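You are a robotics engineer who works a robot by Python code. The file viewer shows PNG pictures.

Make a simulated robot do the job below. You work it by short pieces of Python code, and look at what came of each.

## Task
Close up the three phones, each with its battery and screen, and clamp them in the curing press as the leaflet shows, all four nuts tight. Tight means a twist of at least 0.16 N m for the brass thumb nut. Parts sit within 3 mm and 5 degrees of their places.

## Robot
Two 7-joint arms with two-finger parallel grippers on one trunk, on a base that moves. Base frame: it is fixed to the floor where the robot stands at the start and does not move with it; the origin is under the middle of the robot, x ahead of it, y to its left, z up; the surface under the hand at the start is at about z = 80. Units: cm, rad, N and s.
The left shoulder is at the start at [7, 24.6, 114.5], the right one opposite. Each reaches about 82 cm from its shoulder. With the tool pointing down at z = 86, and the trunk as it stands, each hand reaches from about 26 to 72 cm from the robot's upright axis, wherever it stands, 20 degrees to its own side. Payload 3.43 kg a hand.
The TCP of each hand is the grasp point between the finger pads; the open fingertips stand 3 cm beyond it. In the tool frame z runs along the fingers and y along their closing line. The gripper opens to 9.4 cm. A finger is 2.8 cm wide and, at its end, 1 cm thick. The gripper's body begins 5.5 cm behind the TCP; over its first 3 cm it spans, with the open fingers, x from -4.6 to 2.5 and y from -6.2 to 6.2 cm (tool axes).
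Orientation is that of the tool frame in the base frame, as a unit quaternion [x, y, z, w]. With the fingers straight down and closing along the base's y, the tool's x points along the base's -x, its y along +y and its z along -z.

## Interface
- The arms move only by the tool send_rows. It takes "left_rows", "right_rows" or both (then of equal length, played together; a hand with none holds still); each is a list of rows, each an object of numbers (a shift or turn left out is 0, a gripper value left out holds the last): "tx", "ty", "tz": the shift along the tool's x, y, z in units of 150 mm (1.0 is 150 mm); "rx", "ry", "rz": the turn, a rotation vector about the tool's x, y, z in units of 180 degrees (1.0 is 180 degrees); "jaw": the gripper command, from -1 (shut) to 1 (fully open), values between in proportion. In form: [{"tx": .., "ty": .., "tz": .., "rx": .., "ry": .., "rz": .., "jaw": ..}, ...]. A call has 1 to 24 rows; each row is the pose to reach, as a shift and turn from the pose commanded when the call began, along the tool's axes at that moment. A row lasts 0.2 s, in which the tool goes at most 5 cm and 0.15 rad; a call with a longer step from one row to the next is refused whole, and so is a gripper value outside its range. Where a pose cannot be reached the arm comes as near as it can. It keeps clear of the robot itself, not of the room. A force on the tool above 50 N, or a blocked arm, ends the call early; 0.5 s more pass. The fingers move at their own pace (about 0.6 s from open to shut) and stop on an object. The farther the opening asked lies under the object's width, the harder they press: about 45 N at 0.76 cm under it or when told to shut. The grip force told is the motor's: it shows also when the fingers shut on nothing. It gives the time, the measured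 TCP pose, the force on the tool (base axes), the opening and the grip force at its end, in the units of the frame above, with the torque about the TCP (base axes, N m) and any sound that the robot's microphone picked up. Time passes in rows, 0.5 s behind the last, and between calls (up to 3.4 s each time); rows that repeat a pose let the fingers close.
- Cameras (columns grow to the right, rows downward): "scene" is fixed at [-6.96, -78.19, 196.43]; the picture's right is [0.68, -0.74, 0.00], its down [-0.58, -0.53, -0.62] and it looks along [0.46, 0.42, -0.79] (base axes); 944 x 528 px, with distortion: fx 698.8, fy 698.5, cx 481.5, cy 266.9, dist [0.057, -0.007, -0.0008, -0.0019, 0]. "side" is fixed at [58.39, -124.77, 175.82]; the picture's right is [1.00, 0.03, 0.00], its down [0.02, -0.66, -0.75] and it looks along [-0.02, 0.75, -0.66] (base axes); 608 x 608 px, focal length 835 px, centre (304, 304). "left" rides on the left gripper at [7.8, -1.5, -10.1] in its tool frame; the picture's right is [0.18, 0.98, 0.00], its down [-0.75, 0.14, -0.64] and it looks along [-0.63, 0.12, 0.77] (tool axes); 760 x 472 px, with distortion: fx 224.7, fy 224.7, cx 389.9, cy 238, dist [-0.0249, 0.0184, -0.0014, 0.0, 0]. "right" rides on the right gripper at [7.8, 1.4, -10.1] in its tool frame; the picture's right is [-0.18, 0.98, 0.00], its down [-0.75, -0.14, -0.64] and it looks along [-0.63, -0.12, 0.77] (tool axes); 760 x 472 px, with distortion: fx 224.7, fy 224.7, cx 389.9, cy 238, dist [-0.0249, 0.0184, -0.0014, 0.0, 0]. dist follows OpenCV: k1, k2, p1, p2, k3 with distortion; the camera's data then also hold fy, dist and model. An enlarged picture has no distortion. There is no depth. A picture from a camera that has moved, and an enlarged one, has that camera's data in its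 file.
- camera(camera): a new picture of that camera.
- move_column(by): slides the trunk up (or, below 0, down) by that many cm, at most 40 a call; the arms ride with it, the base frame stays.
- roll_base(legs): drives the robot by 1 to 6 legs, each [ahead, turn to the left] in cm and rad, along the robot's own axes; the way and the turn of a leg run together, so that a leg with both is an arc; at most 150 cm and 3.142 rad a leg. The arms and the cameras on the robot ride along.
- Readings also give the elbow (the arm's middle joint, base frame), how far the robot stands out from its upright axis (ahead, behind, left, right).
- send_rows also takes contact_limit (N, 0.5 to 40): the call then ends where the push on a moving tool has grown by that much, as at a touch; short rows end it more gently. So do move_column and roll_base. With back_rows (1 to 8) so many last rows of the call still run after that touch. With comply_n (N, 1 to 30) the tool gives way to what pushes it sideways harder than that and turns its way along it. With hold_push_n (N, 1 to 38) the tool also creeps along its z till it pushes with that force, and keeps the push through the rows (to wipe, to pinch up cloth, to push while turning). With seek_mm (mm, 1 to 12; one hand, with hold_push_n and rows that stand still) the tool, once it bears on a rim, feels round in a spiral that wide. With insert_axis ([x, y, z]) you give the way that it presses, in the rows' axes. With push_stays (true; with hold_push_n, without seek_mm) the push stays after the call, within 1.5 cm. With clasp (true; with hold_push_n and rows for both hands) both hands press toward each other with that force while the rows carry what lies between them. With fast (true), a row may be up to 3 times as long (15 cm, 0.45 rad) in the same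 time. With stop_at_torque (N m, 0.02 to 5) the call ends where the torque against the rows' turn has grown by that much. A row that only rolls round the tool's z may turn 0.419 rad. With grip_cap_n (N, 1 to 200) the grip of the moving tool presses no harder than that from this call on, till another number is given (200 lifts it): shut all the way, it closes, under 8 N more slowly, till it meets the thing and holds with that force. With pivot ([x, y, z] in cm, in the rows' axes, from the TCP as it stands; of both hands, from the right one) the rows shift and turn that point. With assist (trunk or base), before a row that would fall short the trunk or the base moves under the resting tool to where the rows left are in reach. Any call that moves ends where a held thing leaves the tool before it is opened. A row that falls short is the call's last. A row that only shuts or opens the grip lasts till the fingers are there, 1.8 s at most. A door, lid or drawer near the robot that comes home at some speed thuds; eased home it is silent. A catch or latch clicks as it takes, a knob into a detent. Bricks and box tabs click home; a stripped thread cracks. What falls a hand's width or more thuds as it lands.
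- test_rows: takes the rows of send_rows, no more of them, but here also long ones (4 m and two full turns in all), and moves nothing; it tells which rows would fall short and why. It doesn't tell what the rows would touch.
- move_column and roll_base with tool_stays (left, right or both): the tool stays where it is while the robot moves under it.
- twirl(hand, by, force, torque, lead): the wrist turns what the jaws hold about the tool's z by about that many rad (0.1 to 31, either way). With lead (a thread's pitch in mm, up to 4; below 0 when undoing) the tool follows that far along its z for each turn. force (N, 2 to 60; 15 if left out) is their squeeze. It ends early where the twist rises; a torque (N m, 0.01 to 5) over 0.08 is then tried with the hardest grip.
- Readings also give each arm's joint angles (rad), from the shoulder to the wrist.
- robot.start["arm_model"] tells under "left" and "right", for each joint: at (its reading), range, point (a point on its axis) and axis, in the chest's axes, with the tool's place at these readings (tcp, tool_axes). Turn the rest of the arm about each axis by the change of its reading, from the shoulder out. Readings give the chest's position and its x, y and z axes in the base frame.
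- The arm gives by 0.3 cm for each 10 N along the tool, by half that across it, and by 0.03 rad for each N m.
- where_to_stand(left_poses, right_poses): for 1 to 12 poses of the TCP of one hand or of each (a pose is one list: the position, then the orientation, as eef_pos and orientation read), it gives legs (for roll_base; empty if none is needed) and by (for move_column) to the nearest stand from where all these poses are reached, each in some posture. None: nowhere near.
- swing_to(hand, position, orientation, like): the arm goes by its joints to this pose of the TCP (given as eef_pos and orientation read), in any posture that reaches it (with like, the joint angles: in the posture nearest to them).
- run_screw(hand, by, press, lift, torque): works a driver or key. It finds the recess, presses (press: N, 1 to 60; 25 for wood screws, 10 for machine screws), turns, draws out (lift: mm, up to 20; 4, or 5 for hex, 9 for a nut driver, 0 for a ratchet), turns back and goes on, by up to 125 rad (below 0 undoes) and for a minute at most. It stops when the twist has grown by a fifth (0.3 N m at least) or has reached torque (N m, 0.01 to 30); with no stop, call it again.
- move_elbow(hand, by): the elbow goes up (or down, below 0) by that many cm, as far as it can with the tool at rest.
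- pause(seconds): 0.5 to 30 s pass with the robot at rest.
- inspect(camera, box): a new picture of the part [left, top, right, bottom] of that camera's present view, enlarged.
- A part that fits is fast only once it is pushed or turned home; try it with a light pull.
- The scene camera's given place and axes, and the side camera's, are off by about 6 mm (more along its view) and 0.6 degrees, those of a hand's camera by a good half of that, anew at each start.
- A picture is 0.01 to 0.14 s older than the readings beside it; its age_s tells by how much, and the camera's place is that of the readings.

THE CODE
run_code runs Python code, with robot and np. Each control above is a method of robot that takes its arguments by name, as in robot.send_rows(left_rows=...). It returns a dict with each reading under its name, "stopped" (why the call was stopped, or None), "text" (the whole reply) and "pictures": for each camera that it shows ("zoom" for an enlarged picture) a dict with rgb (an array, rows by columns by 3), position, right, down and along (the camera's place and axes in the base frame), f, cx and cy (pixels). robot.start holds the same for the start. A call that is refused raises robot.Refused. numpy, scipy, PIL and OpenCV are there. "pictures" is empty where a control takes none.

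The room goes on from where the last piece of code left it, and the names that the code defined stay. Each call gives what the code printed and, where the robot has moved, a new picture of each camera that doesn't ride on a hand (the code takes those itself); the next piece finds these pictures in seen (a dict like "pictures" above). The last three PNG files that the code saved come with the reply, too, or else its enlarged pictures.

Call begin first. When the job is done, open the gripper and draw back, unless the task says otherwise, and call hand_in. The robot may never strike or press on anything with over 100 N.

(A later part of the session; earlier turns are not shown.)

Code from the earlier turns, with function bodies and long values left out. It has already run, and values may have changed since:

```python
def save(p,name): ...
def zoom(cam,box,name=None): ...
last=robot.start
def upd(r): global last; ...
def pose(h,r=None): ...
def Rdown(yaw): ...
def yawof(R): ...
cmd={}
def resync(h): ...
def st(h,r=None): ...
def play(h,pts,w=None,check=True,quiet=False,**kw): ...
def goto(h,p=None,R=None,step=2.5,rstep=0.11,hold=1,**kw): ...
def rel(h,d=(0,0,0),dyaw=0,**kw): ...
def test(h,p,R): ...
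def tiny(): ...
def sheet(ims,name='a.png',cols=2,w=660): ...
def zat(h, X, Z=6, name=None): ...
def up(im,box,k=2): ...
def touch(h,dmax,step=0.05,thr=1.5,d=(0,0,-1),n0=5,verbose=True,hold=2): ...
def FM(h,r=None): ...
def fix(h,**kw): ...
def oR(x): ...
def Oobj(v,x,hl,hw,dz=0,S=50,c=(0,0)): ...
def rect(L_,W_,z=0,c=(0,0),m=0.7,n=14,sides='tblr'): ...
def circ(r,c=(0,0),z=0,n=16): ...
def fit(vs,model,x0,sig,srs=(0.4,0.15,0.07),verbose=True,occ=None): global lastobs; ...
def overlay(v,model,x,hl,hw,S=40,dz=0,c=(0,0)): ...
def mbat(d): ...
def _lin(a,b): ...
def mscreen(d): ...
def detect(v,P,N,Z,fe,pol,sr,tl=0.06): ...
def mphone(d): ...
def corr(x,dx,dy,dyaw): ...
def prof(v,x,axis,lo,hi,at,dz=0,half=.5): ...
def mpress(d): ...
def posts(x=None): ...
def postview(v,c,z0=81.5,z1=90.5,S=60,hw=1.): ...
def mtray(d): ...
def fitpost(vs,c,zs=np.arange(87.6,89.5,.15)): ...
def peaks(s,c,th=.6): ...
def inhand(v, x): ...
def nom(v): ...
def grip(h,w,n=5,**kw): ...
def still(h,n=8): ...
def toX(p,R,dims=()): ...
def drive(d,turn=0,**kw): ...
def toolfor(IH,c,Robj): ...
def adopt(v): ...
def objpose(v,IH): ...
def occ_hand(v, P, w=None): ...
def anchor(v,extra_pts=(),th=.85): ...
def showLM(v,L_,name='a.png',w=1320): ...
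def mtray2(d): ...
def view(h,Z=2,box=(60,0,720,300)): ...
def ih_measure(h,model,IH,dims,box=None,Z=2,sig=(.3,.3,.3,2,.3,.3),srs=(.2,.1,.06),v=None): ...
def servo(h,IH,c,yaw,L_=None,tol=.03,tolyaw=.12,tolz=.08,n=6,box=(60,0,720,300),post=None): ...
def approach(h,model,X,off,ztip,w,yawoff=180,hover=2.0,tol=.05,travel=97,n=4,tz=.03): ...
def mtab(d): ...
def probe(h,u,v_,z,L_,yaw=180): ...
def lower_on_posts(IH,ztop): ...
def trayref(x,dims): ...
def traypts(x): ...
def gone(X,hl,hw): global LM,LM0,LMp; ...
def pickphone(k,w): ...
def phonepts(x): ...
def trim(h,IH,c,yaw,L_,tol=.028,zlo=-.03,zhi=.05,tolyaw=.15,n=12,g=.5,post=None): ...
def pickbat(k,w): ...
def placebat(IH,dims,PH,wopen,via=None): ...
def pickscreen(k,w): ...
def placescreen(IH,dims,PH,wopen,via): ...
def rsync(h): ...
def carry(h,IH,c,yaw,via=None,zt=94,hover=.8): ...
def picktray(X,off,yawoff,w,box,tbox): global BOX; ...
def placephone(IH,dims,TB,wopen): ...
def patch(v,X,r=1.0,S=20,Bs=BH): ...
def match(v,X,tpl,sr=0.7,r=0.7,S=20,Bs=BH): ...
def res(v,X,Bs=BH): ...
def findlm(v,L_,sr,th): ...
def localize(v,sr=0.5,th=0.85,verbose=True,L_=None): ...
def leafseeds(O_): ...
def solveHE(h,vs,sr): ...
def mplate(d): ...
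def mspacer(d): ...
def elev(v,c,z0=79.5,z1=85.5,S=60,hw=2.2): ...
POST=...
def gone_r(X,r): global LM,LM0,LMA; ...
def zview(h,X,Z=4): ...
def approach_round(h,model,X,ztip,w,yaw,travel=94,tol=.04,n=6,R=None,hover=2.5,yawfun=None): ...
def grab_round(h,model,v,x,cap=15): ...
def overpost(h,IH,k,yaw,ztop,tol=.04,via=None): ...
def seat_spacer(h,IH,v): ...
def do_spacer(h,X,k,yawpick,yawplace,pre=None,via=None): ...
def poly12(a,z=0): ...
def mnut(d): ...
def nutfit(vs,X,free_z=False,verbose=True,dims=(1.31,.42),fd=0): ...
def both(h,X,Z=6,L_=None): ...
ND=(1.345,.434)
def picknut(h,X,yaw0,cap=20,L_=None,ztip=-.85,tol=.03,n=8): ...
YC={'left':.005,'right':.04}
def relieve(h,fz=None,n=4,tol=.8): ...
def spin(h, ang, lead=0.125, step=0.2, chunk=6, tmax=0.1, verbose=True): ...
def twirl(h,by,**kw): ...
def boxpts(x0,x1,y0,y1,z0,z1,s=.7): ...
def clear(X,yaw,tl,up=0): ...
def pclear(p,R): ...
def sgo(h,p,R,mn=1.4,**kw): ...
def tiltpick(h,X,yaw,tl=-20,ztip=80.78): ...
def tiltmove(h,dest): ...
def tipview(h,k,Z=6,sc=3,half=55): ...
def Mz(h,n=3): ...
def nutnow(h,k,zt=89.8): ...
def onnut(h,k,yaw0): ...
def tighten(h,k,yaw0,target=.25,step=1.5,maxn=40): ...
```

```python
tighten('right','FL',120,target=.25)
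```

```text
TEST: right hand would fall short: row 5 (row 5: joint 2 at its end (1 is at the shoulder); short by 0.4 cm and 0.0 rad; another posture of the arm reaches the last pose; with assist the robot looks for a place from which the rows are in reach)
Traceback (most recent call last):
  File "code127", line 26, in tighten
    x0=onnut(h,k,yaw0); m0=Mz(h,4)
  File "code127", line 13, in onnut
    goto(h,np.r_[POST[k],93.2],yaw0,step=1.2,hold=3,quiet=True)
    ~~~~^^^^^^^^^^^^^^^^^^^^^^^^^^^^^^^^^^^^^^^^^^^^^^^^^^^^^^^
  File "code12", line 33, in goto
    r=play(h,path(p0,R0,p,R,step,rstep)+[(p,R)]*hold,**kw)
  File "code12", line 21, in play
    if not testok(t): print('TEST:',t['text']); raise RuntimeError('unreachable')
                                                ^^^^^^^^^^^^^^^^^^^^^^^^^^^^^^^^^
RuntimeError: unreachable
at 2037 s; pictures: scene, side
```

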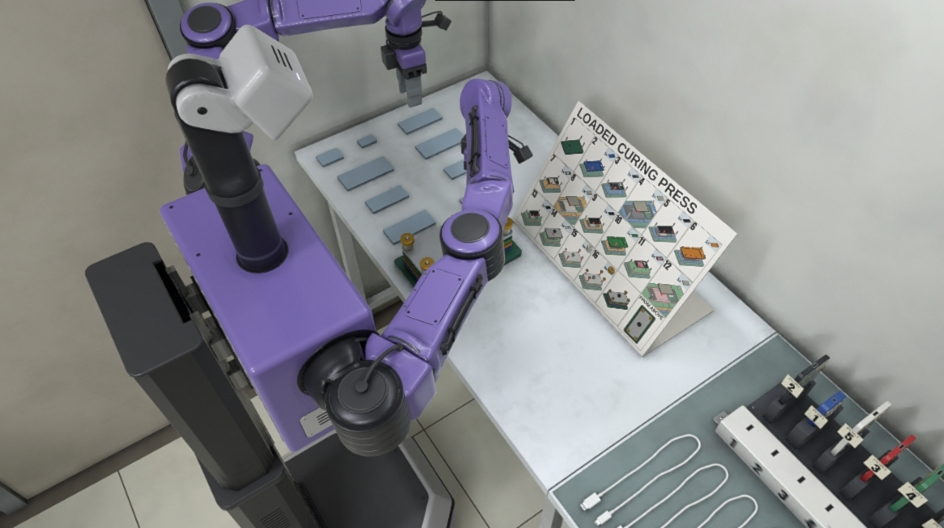

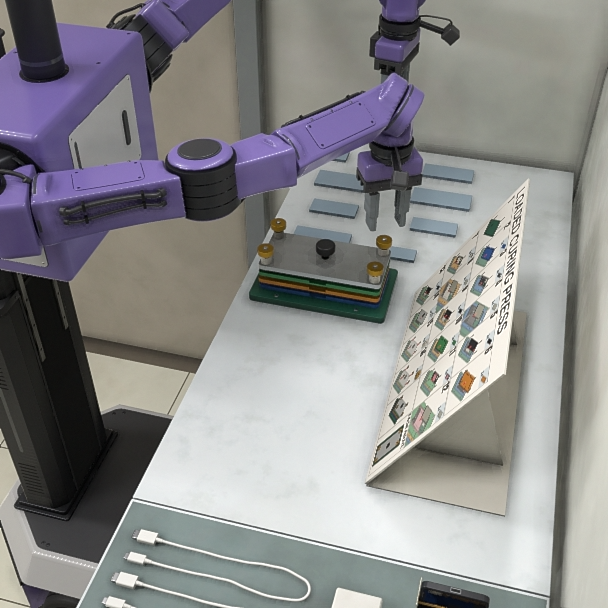

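```python
goto('right',[60,-28,100],70,quiet=True)
resync('left'); rsync('left'); cmd['left']=(cmd['left'][0],Rdown(170))
goto('left',[68.9,5.9,100],170,quiet=True)
goto('left',[68.9,5.9,96],170,quiet=True)
tighten('left','FL',170,target=.25)
```

```text
off [-0.03 -0.04] yaw -0.1 nut yaw 21.7
  F [-0.  -0.5  0.5] M [-0.12  0.04  0.07]
  zero -0.013 w 2.57 g 39.1
   [(0, 0.079), (1.2, 0.153), (2.8, 0.186), (4.1, 0.209), (5.3, 0.209), (6.3, 0.229), (6.9, 0.229), (8.0, 0.256)]
  held 0.229
l t2077 cmd [68.89  5.78 91.61] err [-0.02  0.22 -0.01] yaw 164.18 tilt [-0.23 -0.22] F [-1.8 -1.5 -3.7] M [0.02 0.01 0.22] w 2.56 g 38.8 elb [ 47.  30. 119.] q [1.83 0.66 1.14 1.65 1.32 1.54 0.19] 
  nut turned 8.3 (mod 30)
at 2079 s; pictures: scene, side, z.png, a.png
```

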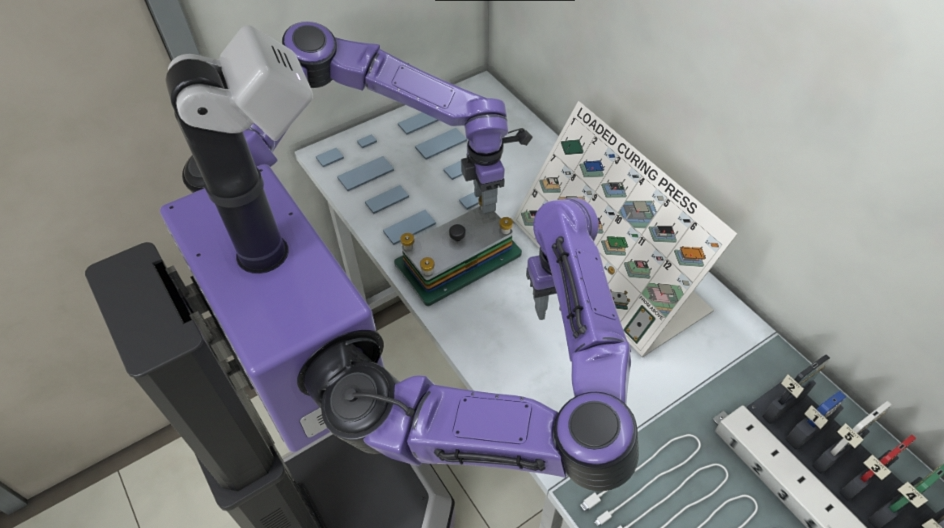

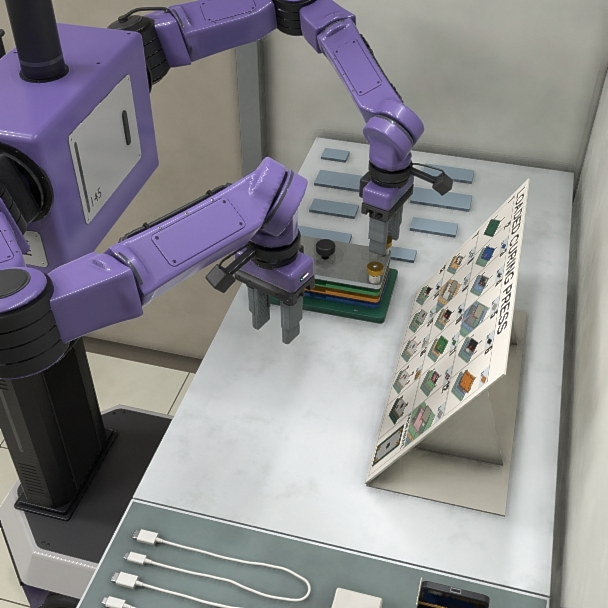

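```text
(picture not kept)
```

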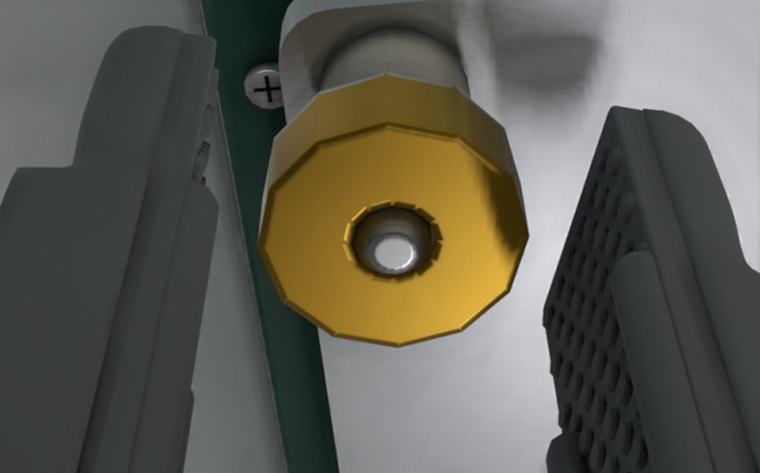

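```python
goto('right',[58,-36,102],60,quiet=True)
for k in ('NL','FR','NR','FL'):
    print(k); tighten('left',k,165,target=.27,step=1.2,maxn=14)
```

```text
NL
  off [0.01 0.02] yaw 0.0 nut yaw 3.3
  F [-0.2  0.1  0.3] M [-0.01  0.01  0.01]
  zero 0.007 w 2.7 g 39.4
   [(0, -0.024), (1.1, 0.212), (1.7, 0.229), (2.3, 0.236), (3.2, 0.232), (3.7, 0.202), (4.8, 0.256), (5.7, 0.276)]
  held 0.251
l t2113 cmd [50.04  5.86 91.6 ] err [-0.14  0.24 -0.06] yaw 147.45 tilt [-0.04 -0.23] F [-1.  -0.1  0.8] M [0.01 0.   0.25] w 2.7 g 39.9 elb [ 40.  37. 120.] q [1.99 0.98 1.03 2.4  1.15 1.52 0.35] 
  nut turned 4.8 (mod 30)
FR
  off [-0.09  0.03] yaw -0.2 nut yaw 28.2
  off [-0.08  0.03] yaw -0.1 nut yaw 28.3
  F [-1.1 -0.3  0.2] M [-0.04  0.    0.  ]
  zero 0.010 w 2.59 g 39.2
   [(0, -0.003), (1.0, 0.29)]
  held 0.280
l t2136 cmd [68.72 -1.72 91.6 ] err [-0.    0.18 -0.07] yaw 177.40 tilt [0. 0.] F [-1.8 -0.1 -2.5] M [-0.01  0.02  0.29] w 2.59 g 39.6 elb [ 50.  25. 119.] q [1.8  0.46 1.18 1.56 1.33 1.54 0.54] 
  nut turned 1.0 (mod 30)
NR
  off [-0.03  0.01] yaw -0.3 nut yaw 15.7
  F [-0.2  0.3  0.4] M [ 0.04 -0.    0.04]
  zero -0.002 w 2.59 g 39.6
   [(0, 0.036), (0.4, 0.249), (1.1, 0.259), (1.6, 0.273)]
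  held 0.248
l t2162 cmd [50.01 -1.62 91.6 ] err [-0.    0.02 -0.06] yaw 164.32 tilt [0.   0.11] F [-0.4 -0.6  0. ] M [-0.04 -0.02  0.26] w 2.59 g 39.4 elb [ 47.  30. 120.] q [1.88 0.68 1.18 2.29 1.19 1.51 0.84] 
  nut turned 1.0 (mod 30)
FL
  off [-0.    0.04] yaw -1.0 nut yaw 12.6
  F [-0.3  0.1  0.3] M [0.03 0.01 0.  ]
  zero -0.007 w 2.59 g 37.3
   [(0, 0.044), (1.1, 0.261), (1.5, 0.258), (2.1, 0.274)]
  held 0.256
l t2187 cmd [68.85  5.86 91.6 ] err [-0.08  0.22  0.  ] yaw 161.45 tilt [-0.22  0.12] F [-0.6  0.2 -0.4] M [-0.    0.01  0.24] w 2.57 g 36.8 elb [ 47.  30. 120.] q [1.86 0.65 1.11 1.65 1.34 1.52 0.15] 
  nut turned 2.2 (mod 30)
at 2188 s; pictures: scene, side, z.png, a.png
```

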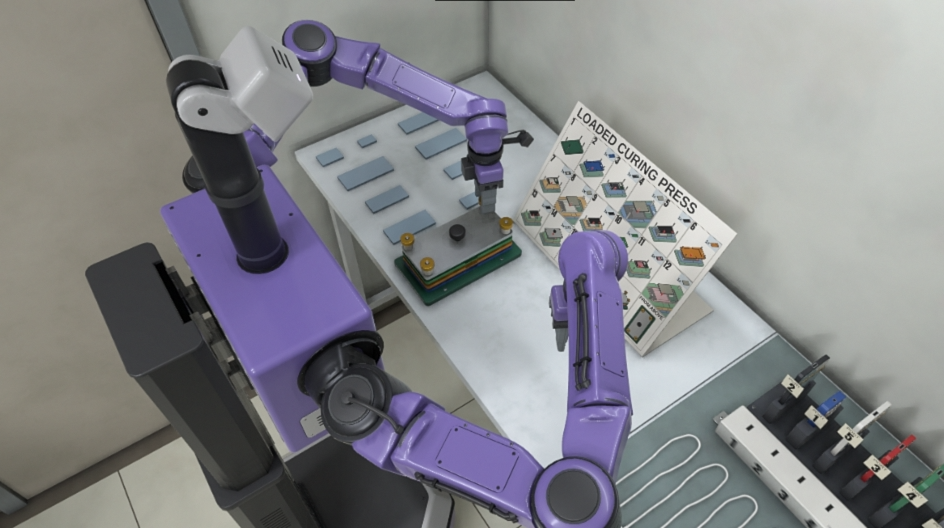

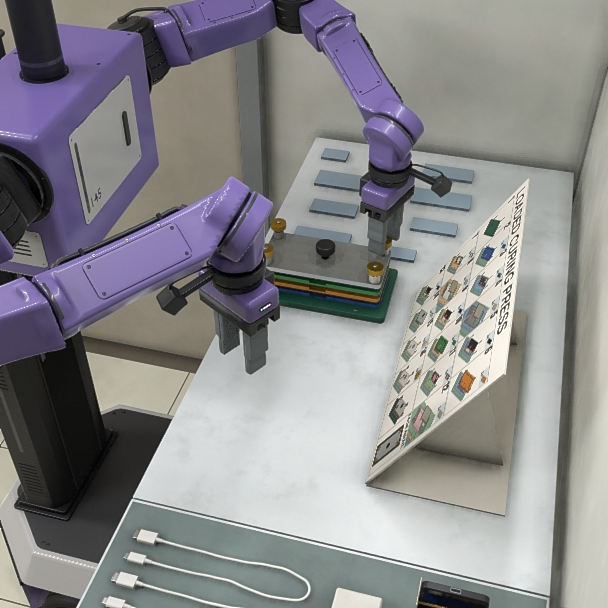

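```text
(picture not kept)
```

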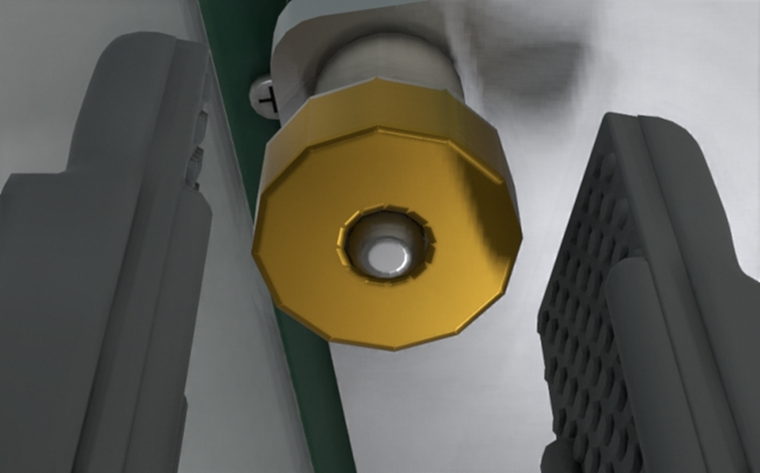

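```python
goto('left',[68.85,5.9,99],Rdown(161.5),step=1.3,quiet=True)
goto('left',[60,26,106],150,quiet=True)
grip('left',9.4,n=6,grip_cap_n=200)
goto('right',[58,-30,108],45,quiet=True)
grip('right',9.4,n=6,grip_cap_n=200)
r=upd(robot.pause(seconds=3))
a=zoom('side',[245,195,405,355]); b=zoom('scene',[385,185,535,310])
c=zoom('scene',[565,255,675,360]); d=zoom('scene',[690,340,944,528])
sheet([a['rgb'],b['rgb'],c['rgb'],d['rgb']],w=700)
```

```text
l t2195 cmd [ 60.  26. 106.] err [ 0.03  0.03 -0.02] yaw 149.96 tilt [-0.03 -0.23] F [-0.6  0.1 -0.9] M [0.02 0.   0.  ] w 9.37 g 0.1 elb [ 31.  42. 121.] q [ 2.49  1.31  0.87  1.94  1.14  2.07 -0.65] 
r t2199 cmd [ 58. -30. 108.] err [-0.02  0.13 -0.03] yaw 44.82 tilt [ 0.07 -0.36] F [-0.4 -0.8 -0.9] M [ 0.01 -0.03  0.  ] w 9.41 g 0.0 elb [ 39. -57. 124.] q [ 2.15  0.97  1.32  2.04 -0.51 -2.01  0.92]
at 2202 s; pictures: scene, side, a.png
```

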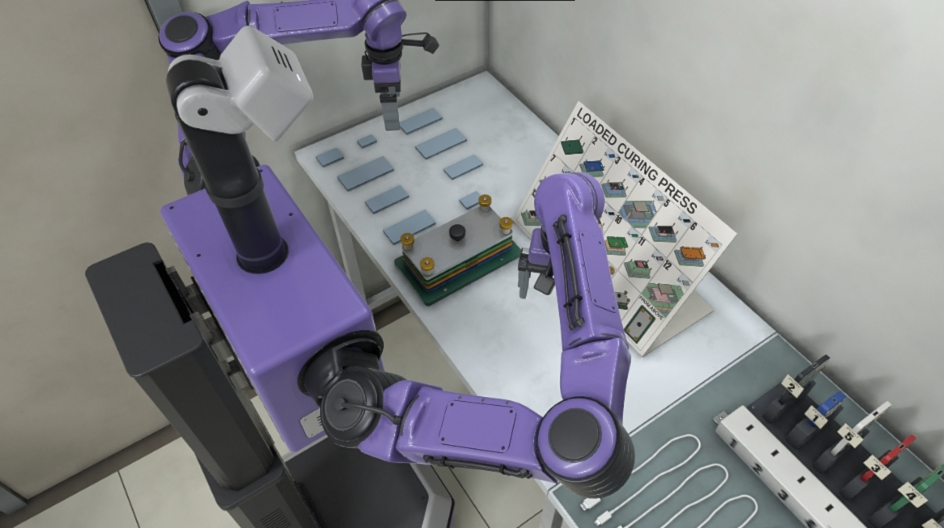

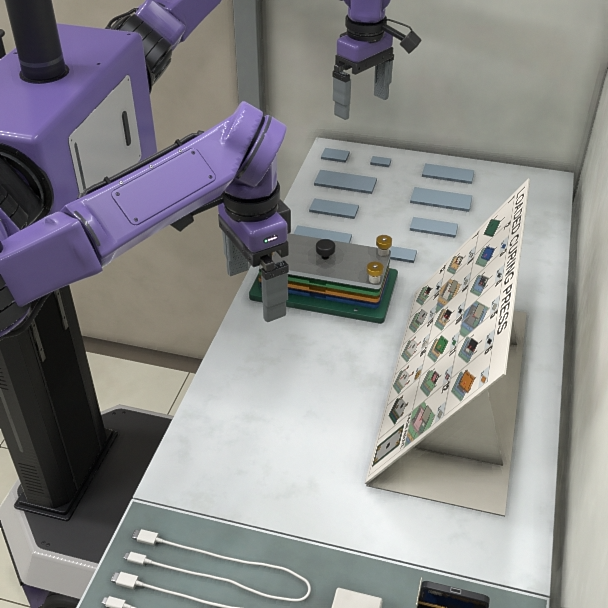

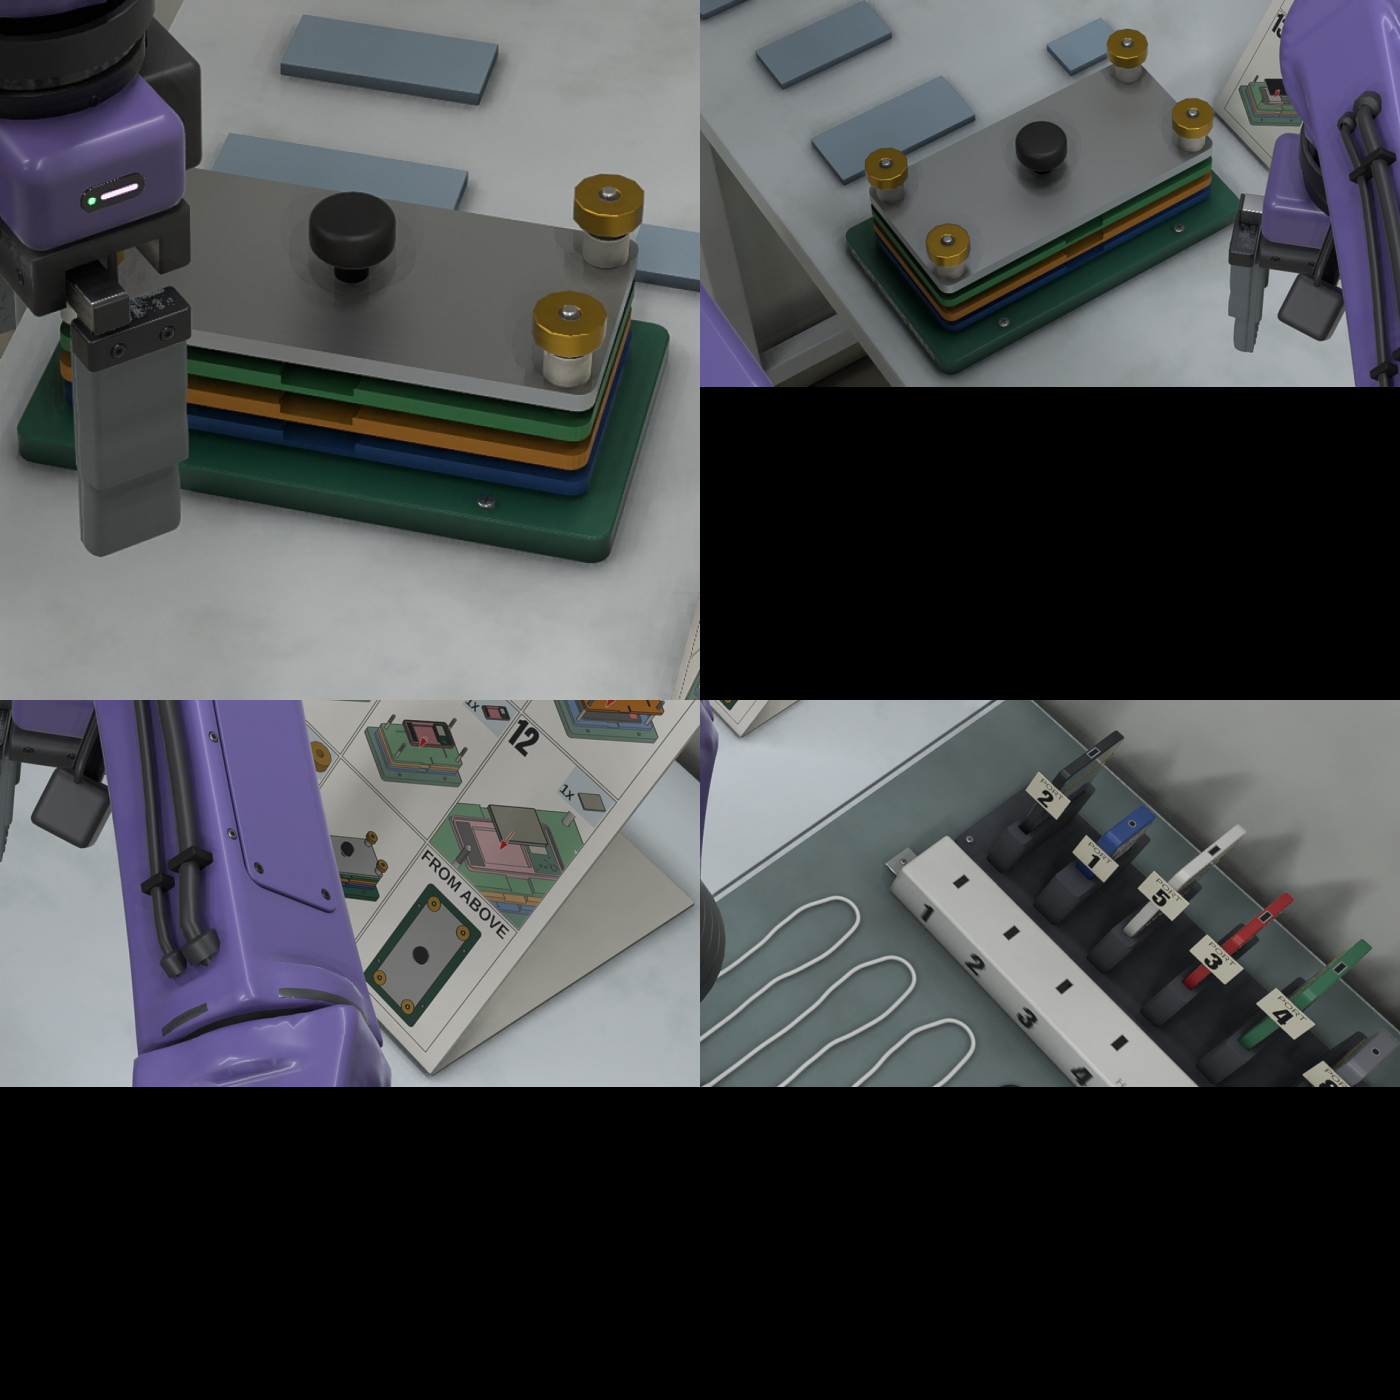

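```python
goto('right',[58,-47,102],45,quiet=True)
a=zoom('side',[245,195,405,355]); c=zoom('scene',[570,250,680,360])
sheet([a['rgb'],c['rgb']],w=750)
```

```text
at 2205 s; pictures: scene, side, a.png
```

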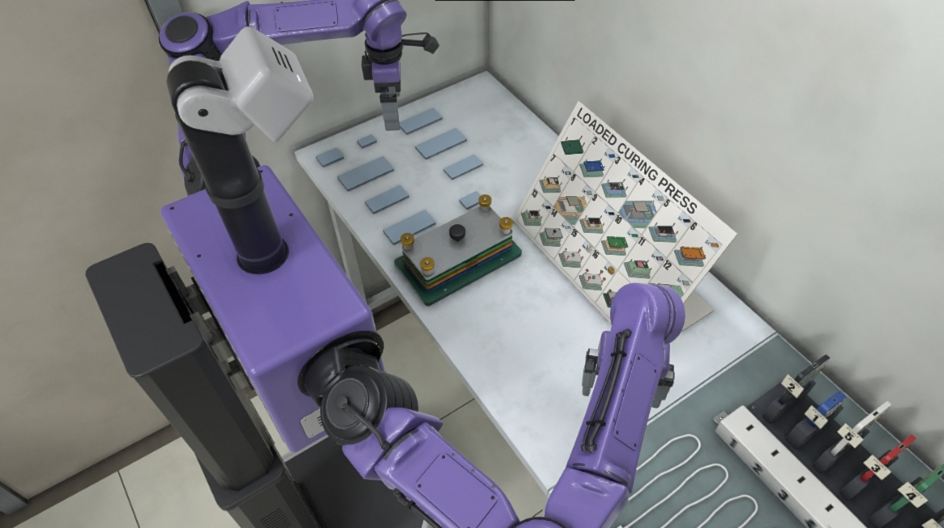

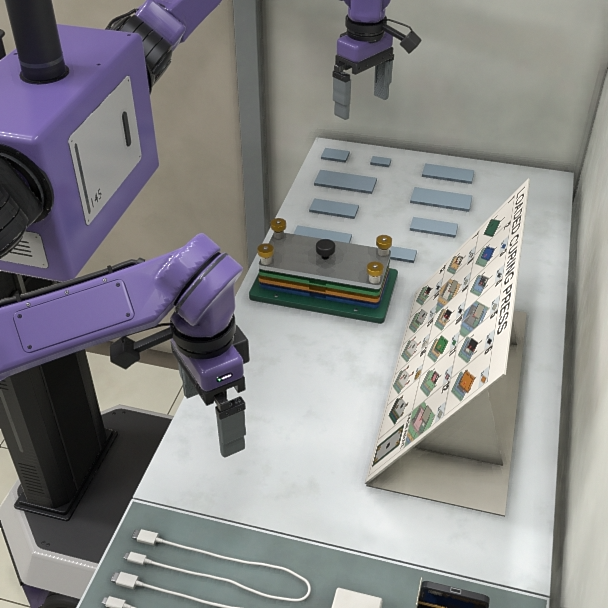

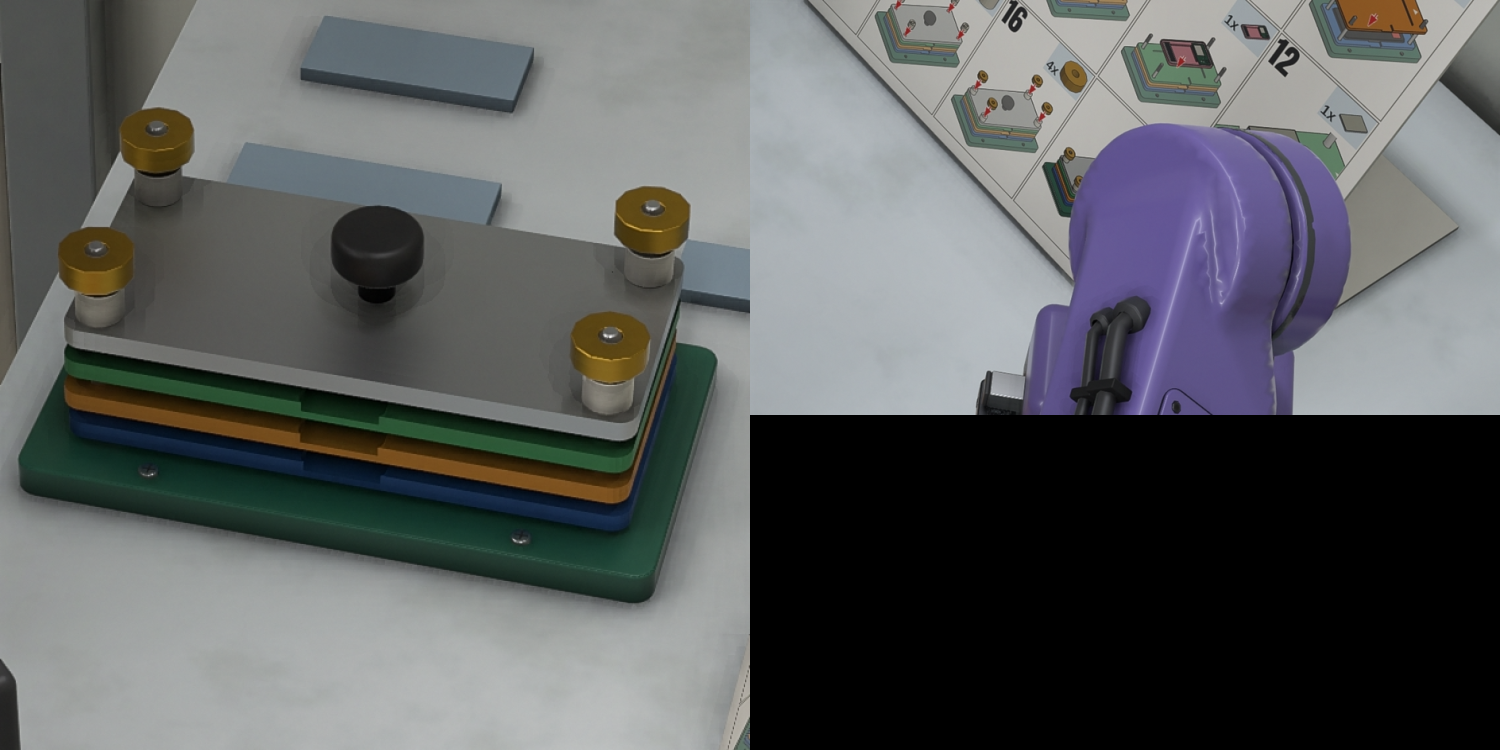

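Request:
hand_in()

```text
Handed in.
```

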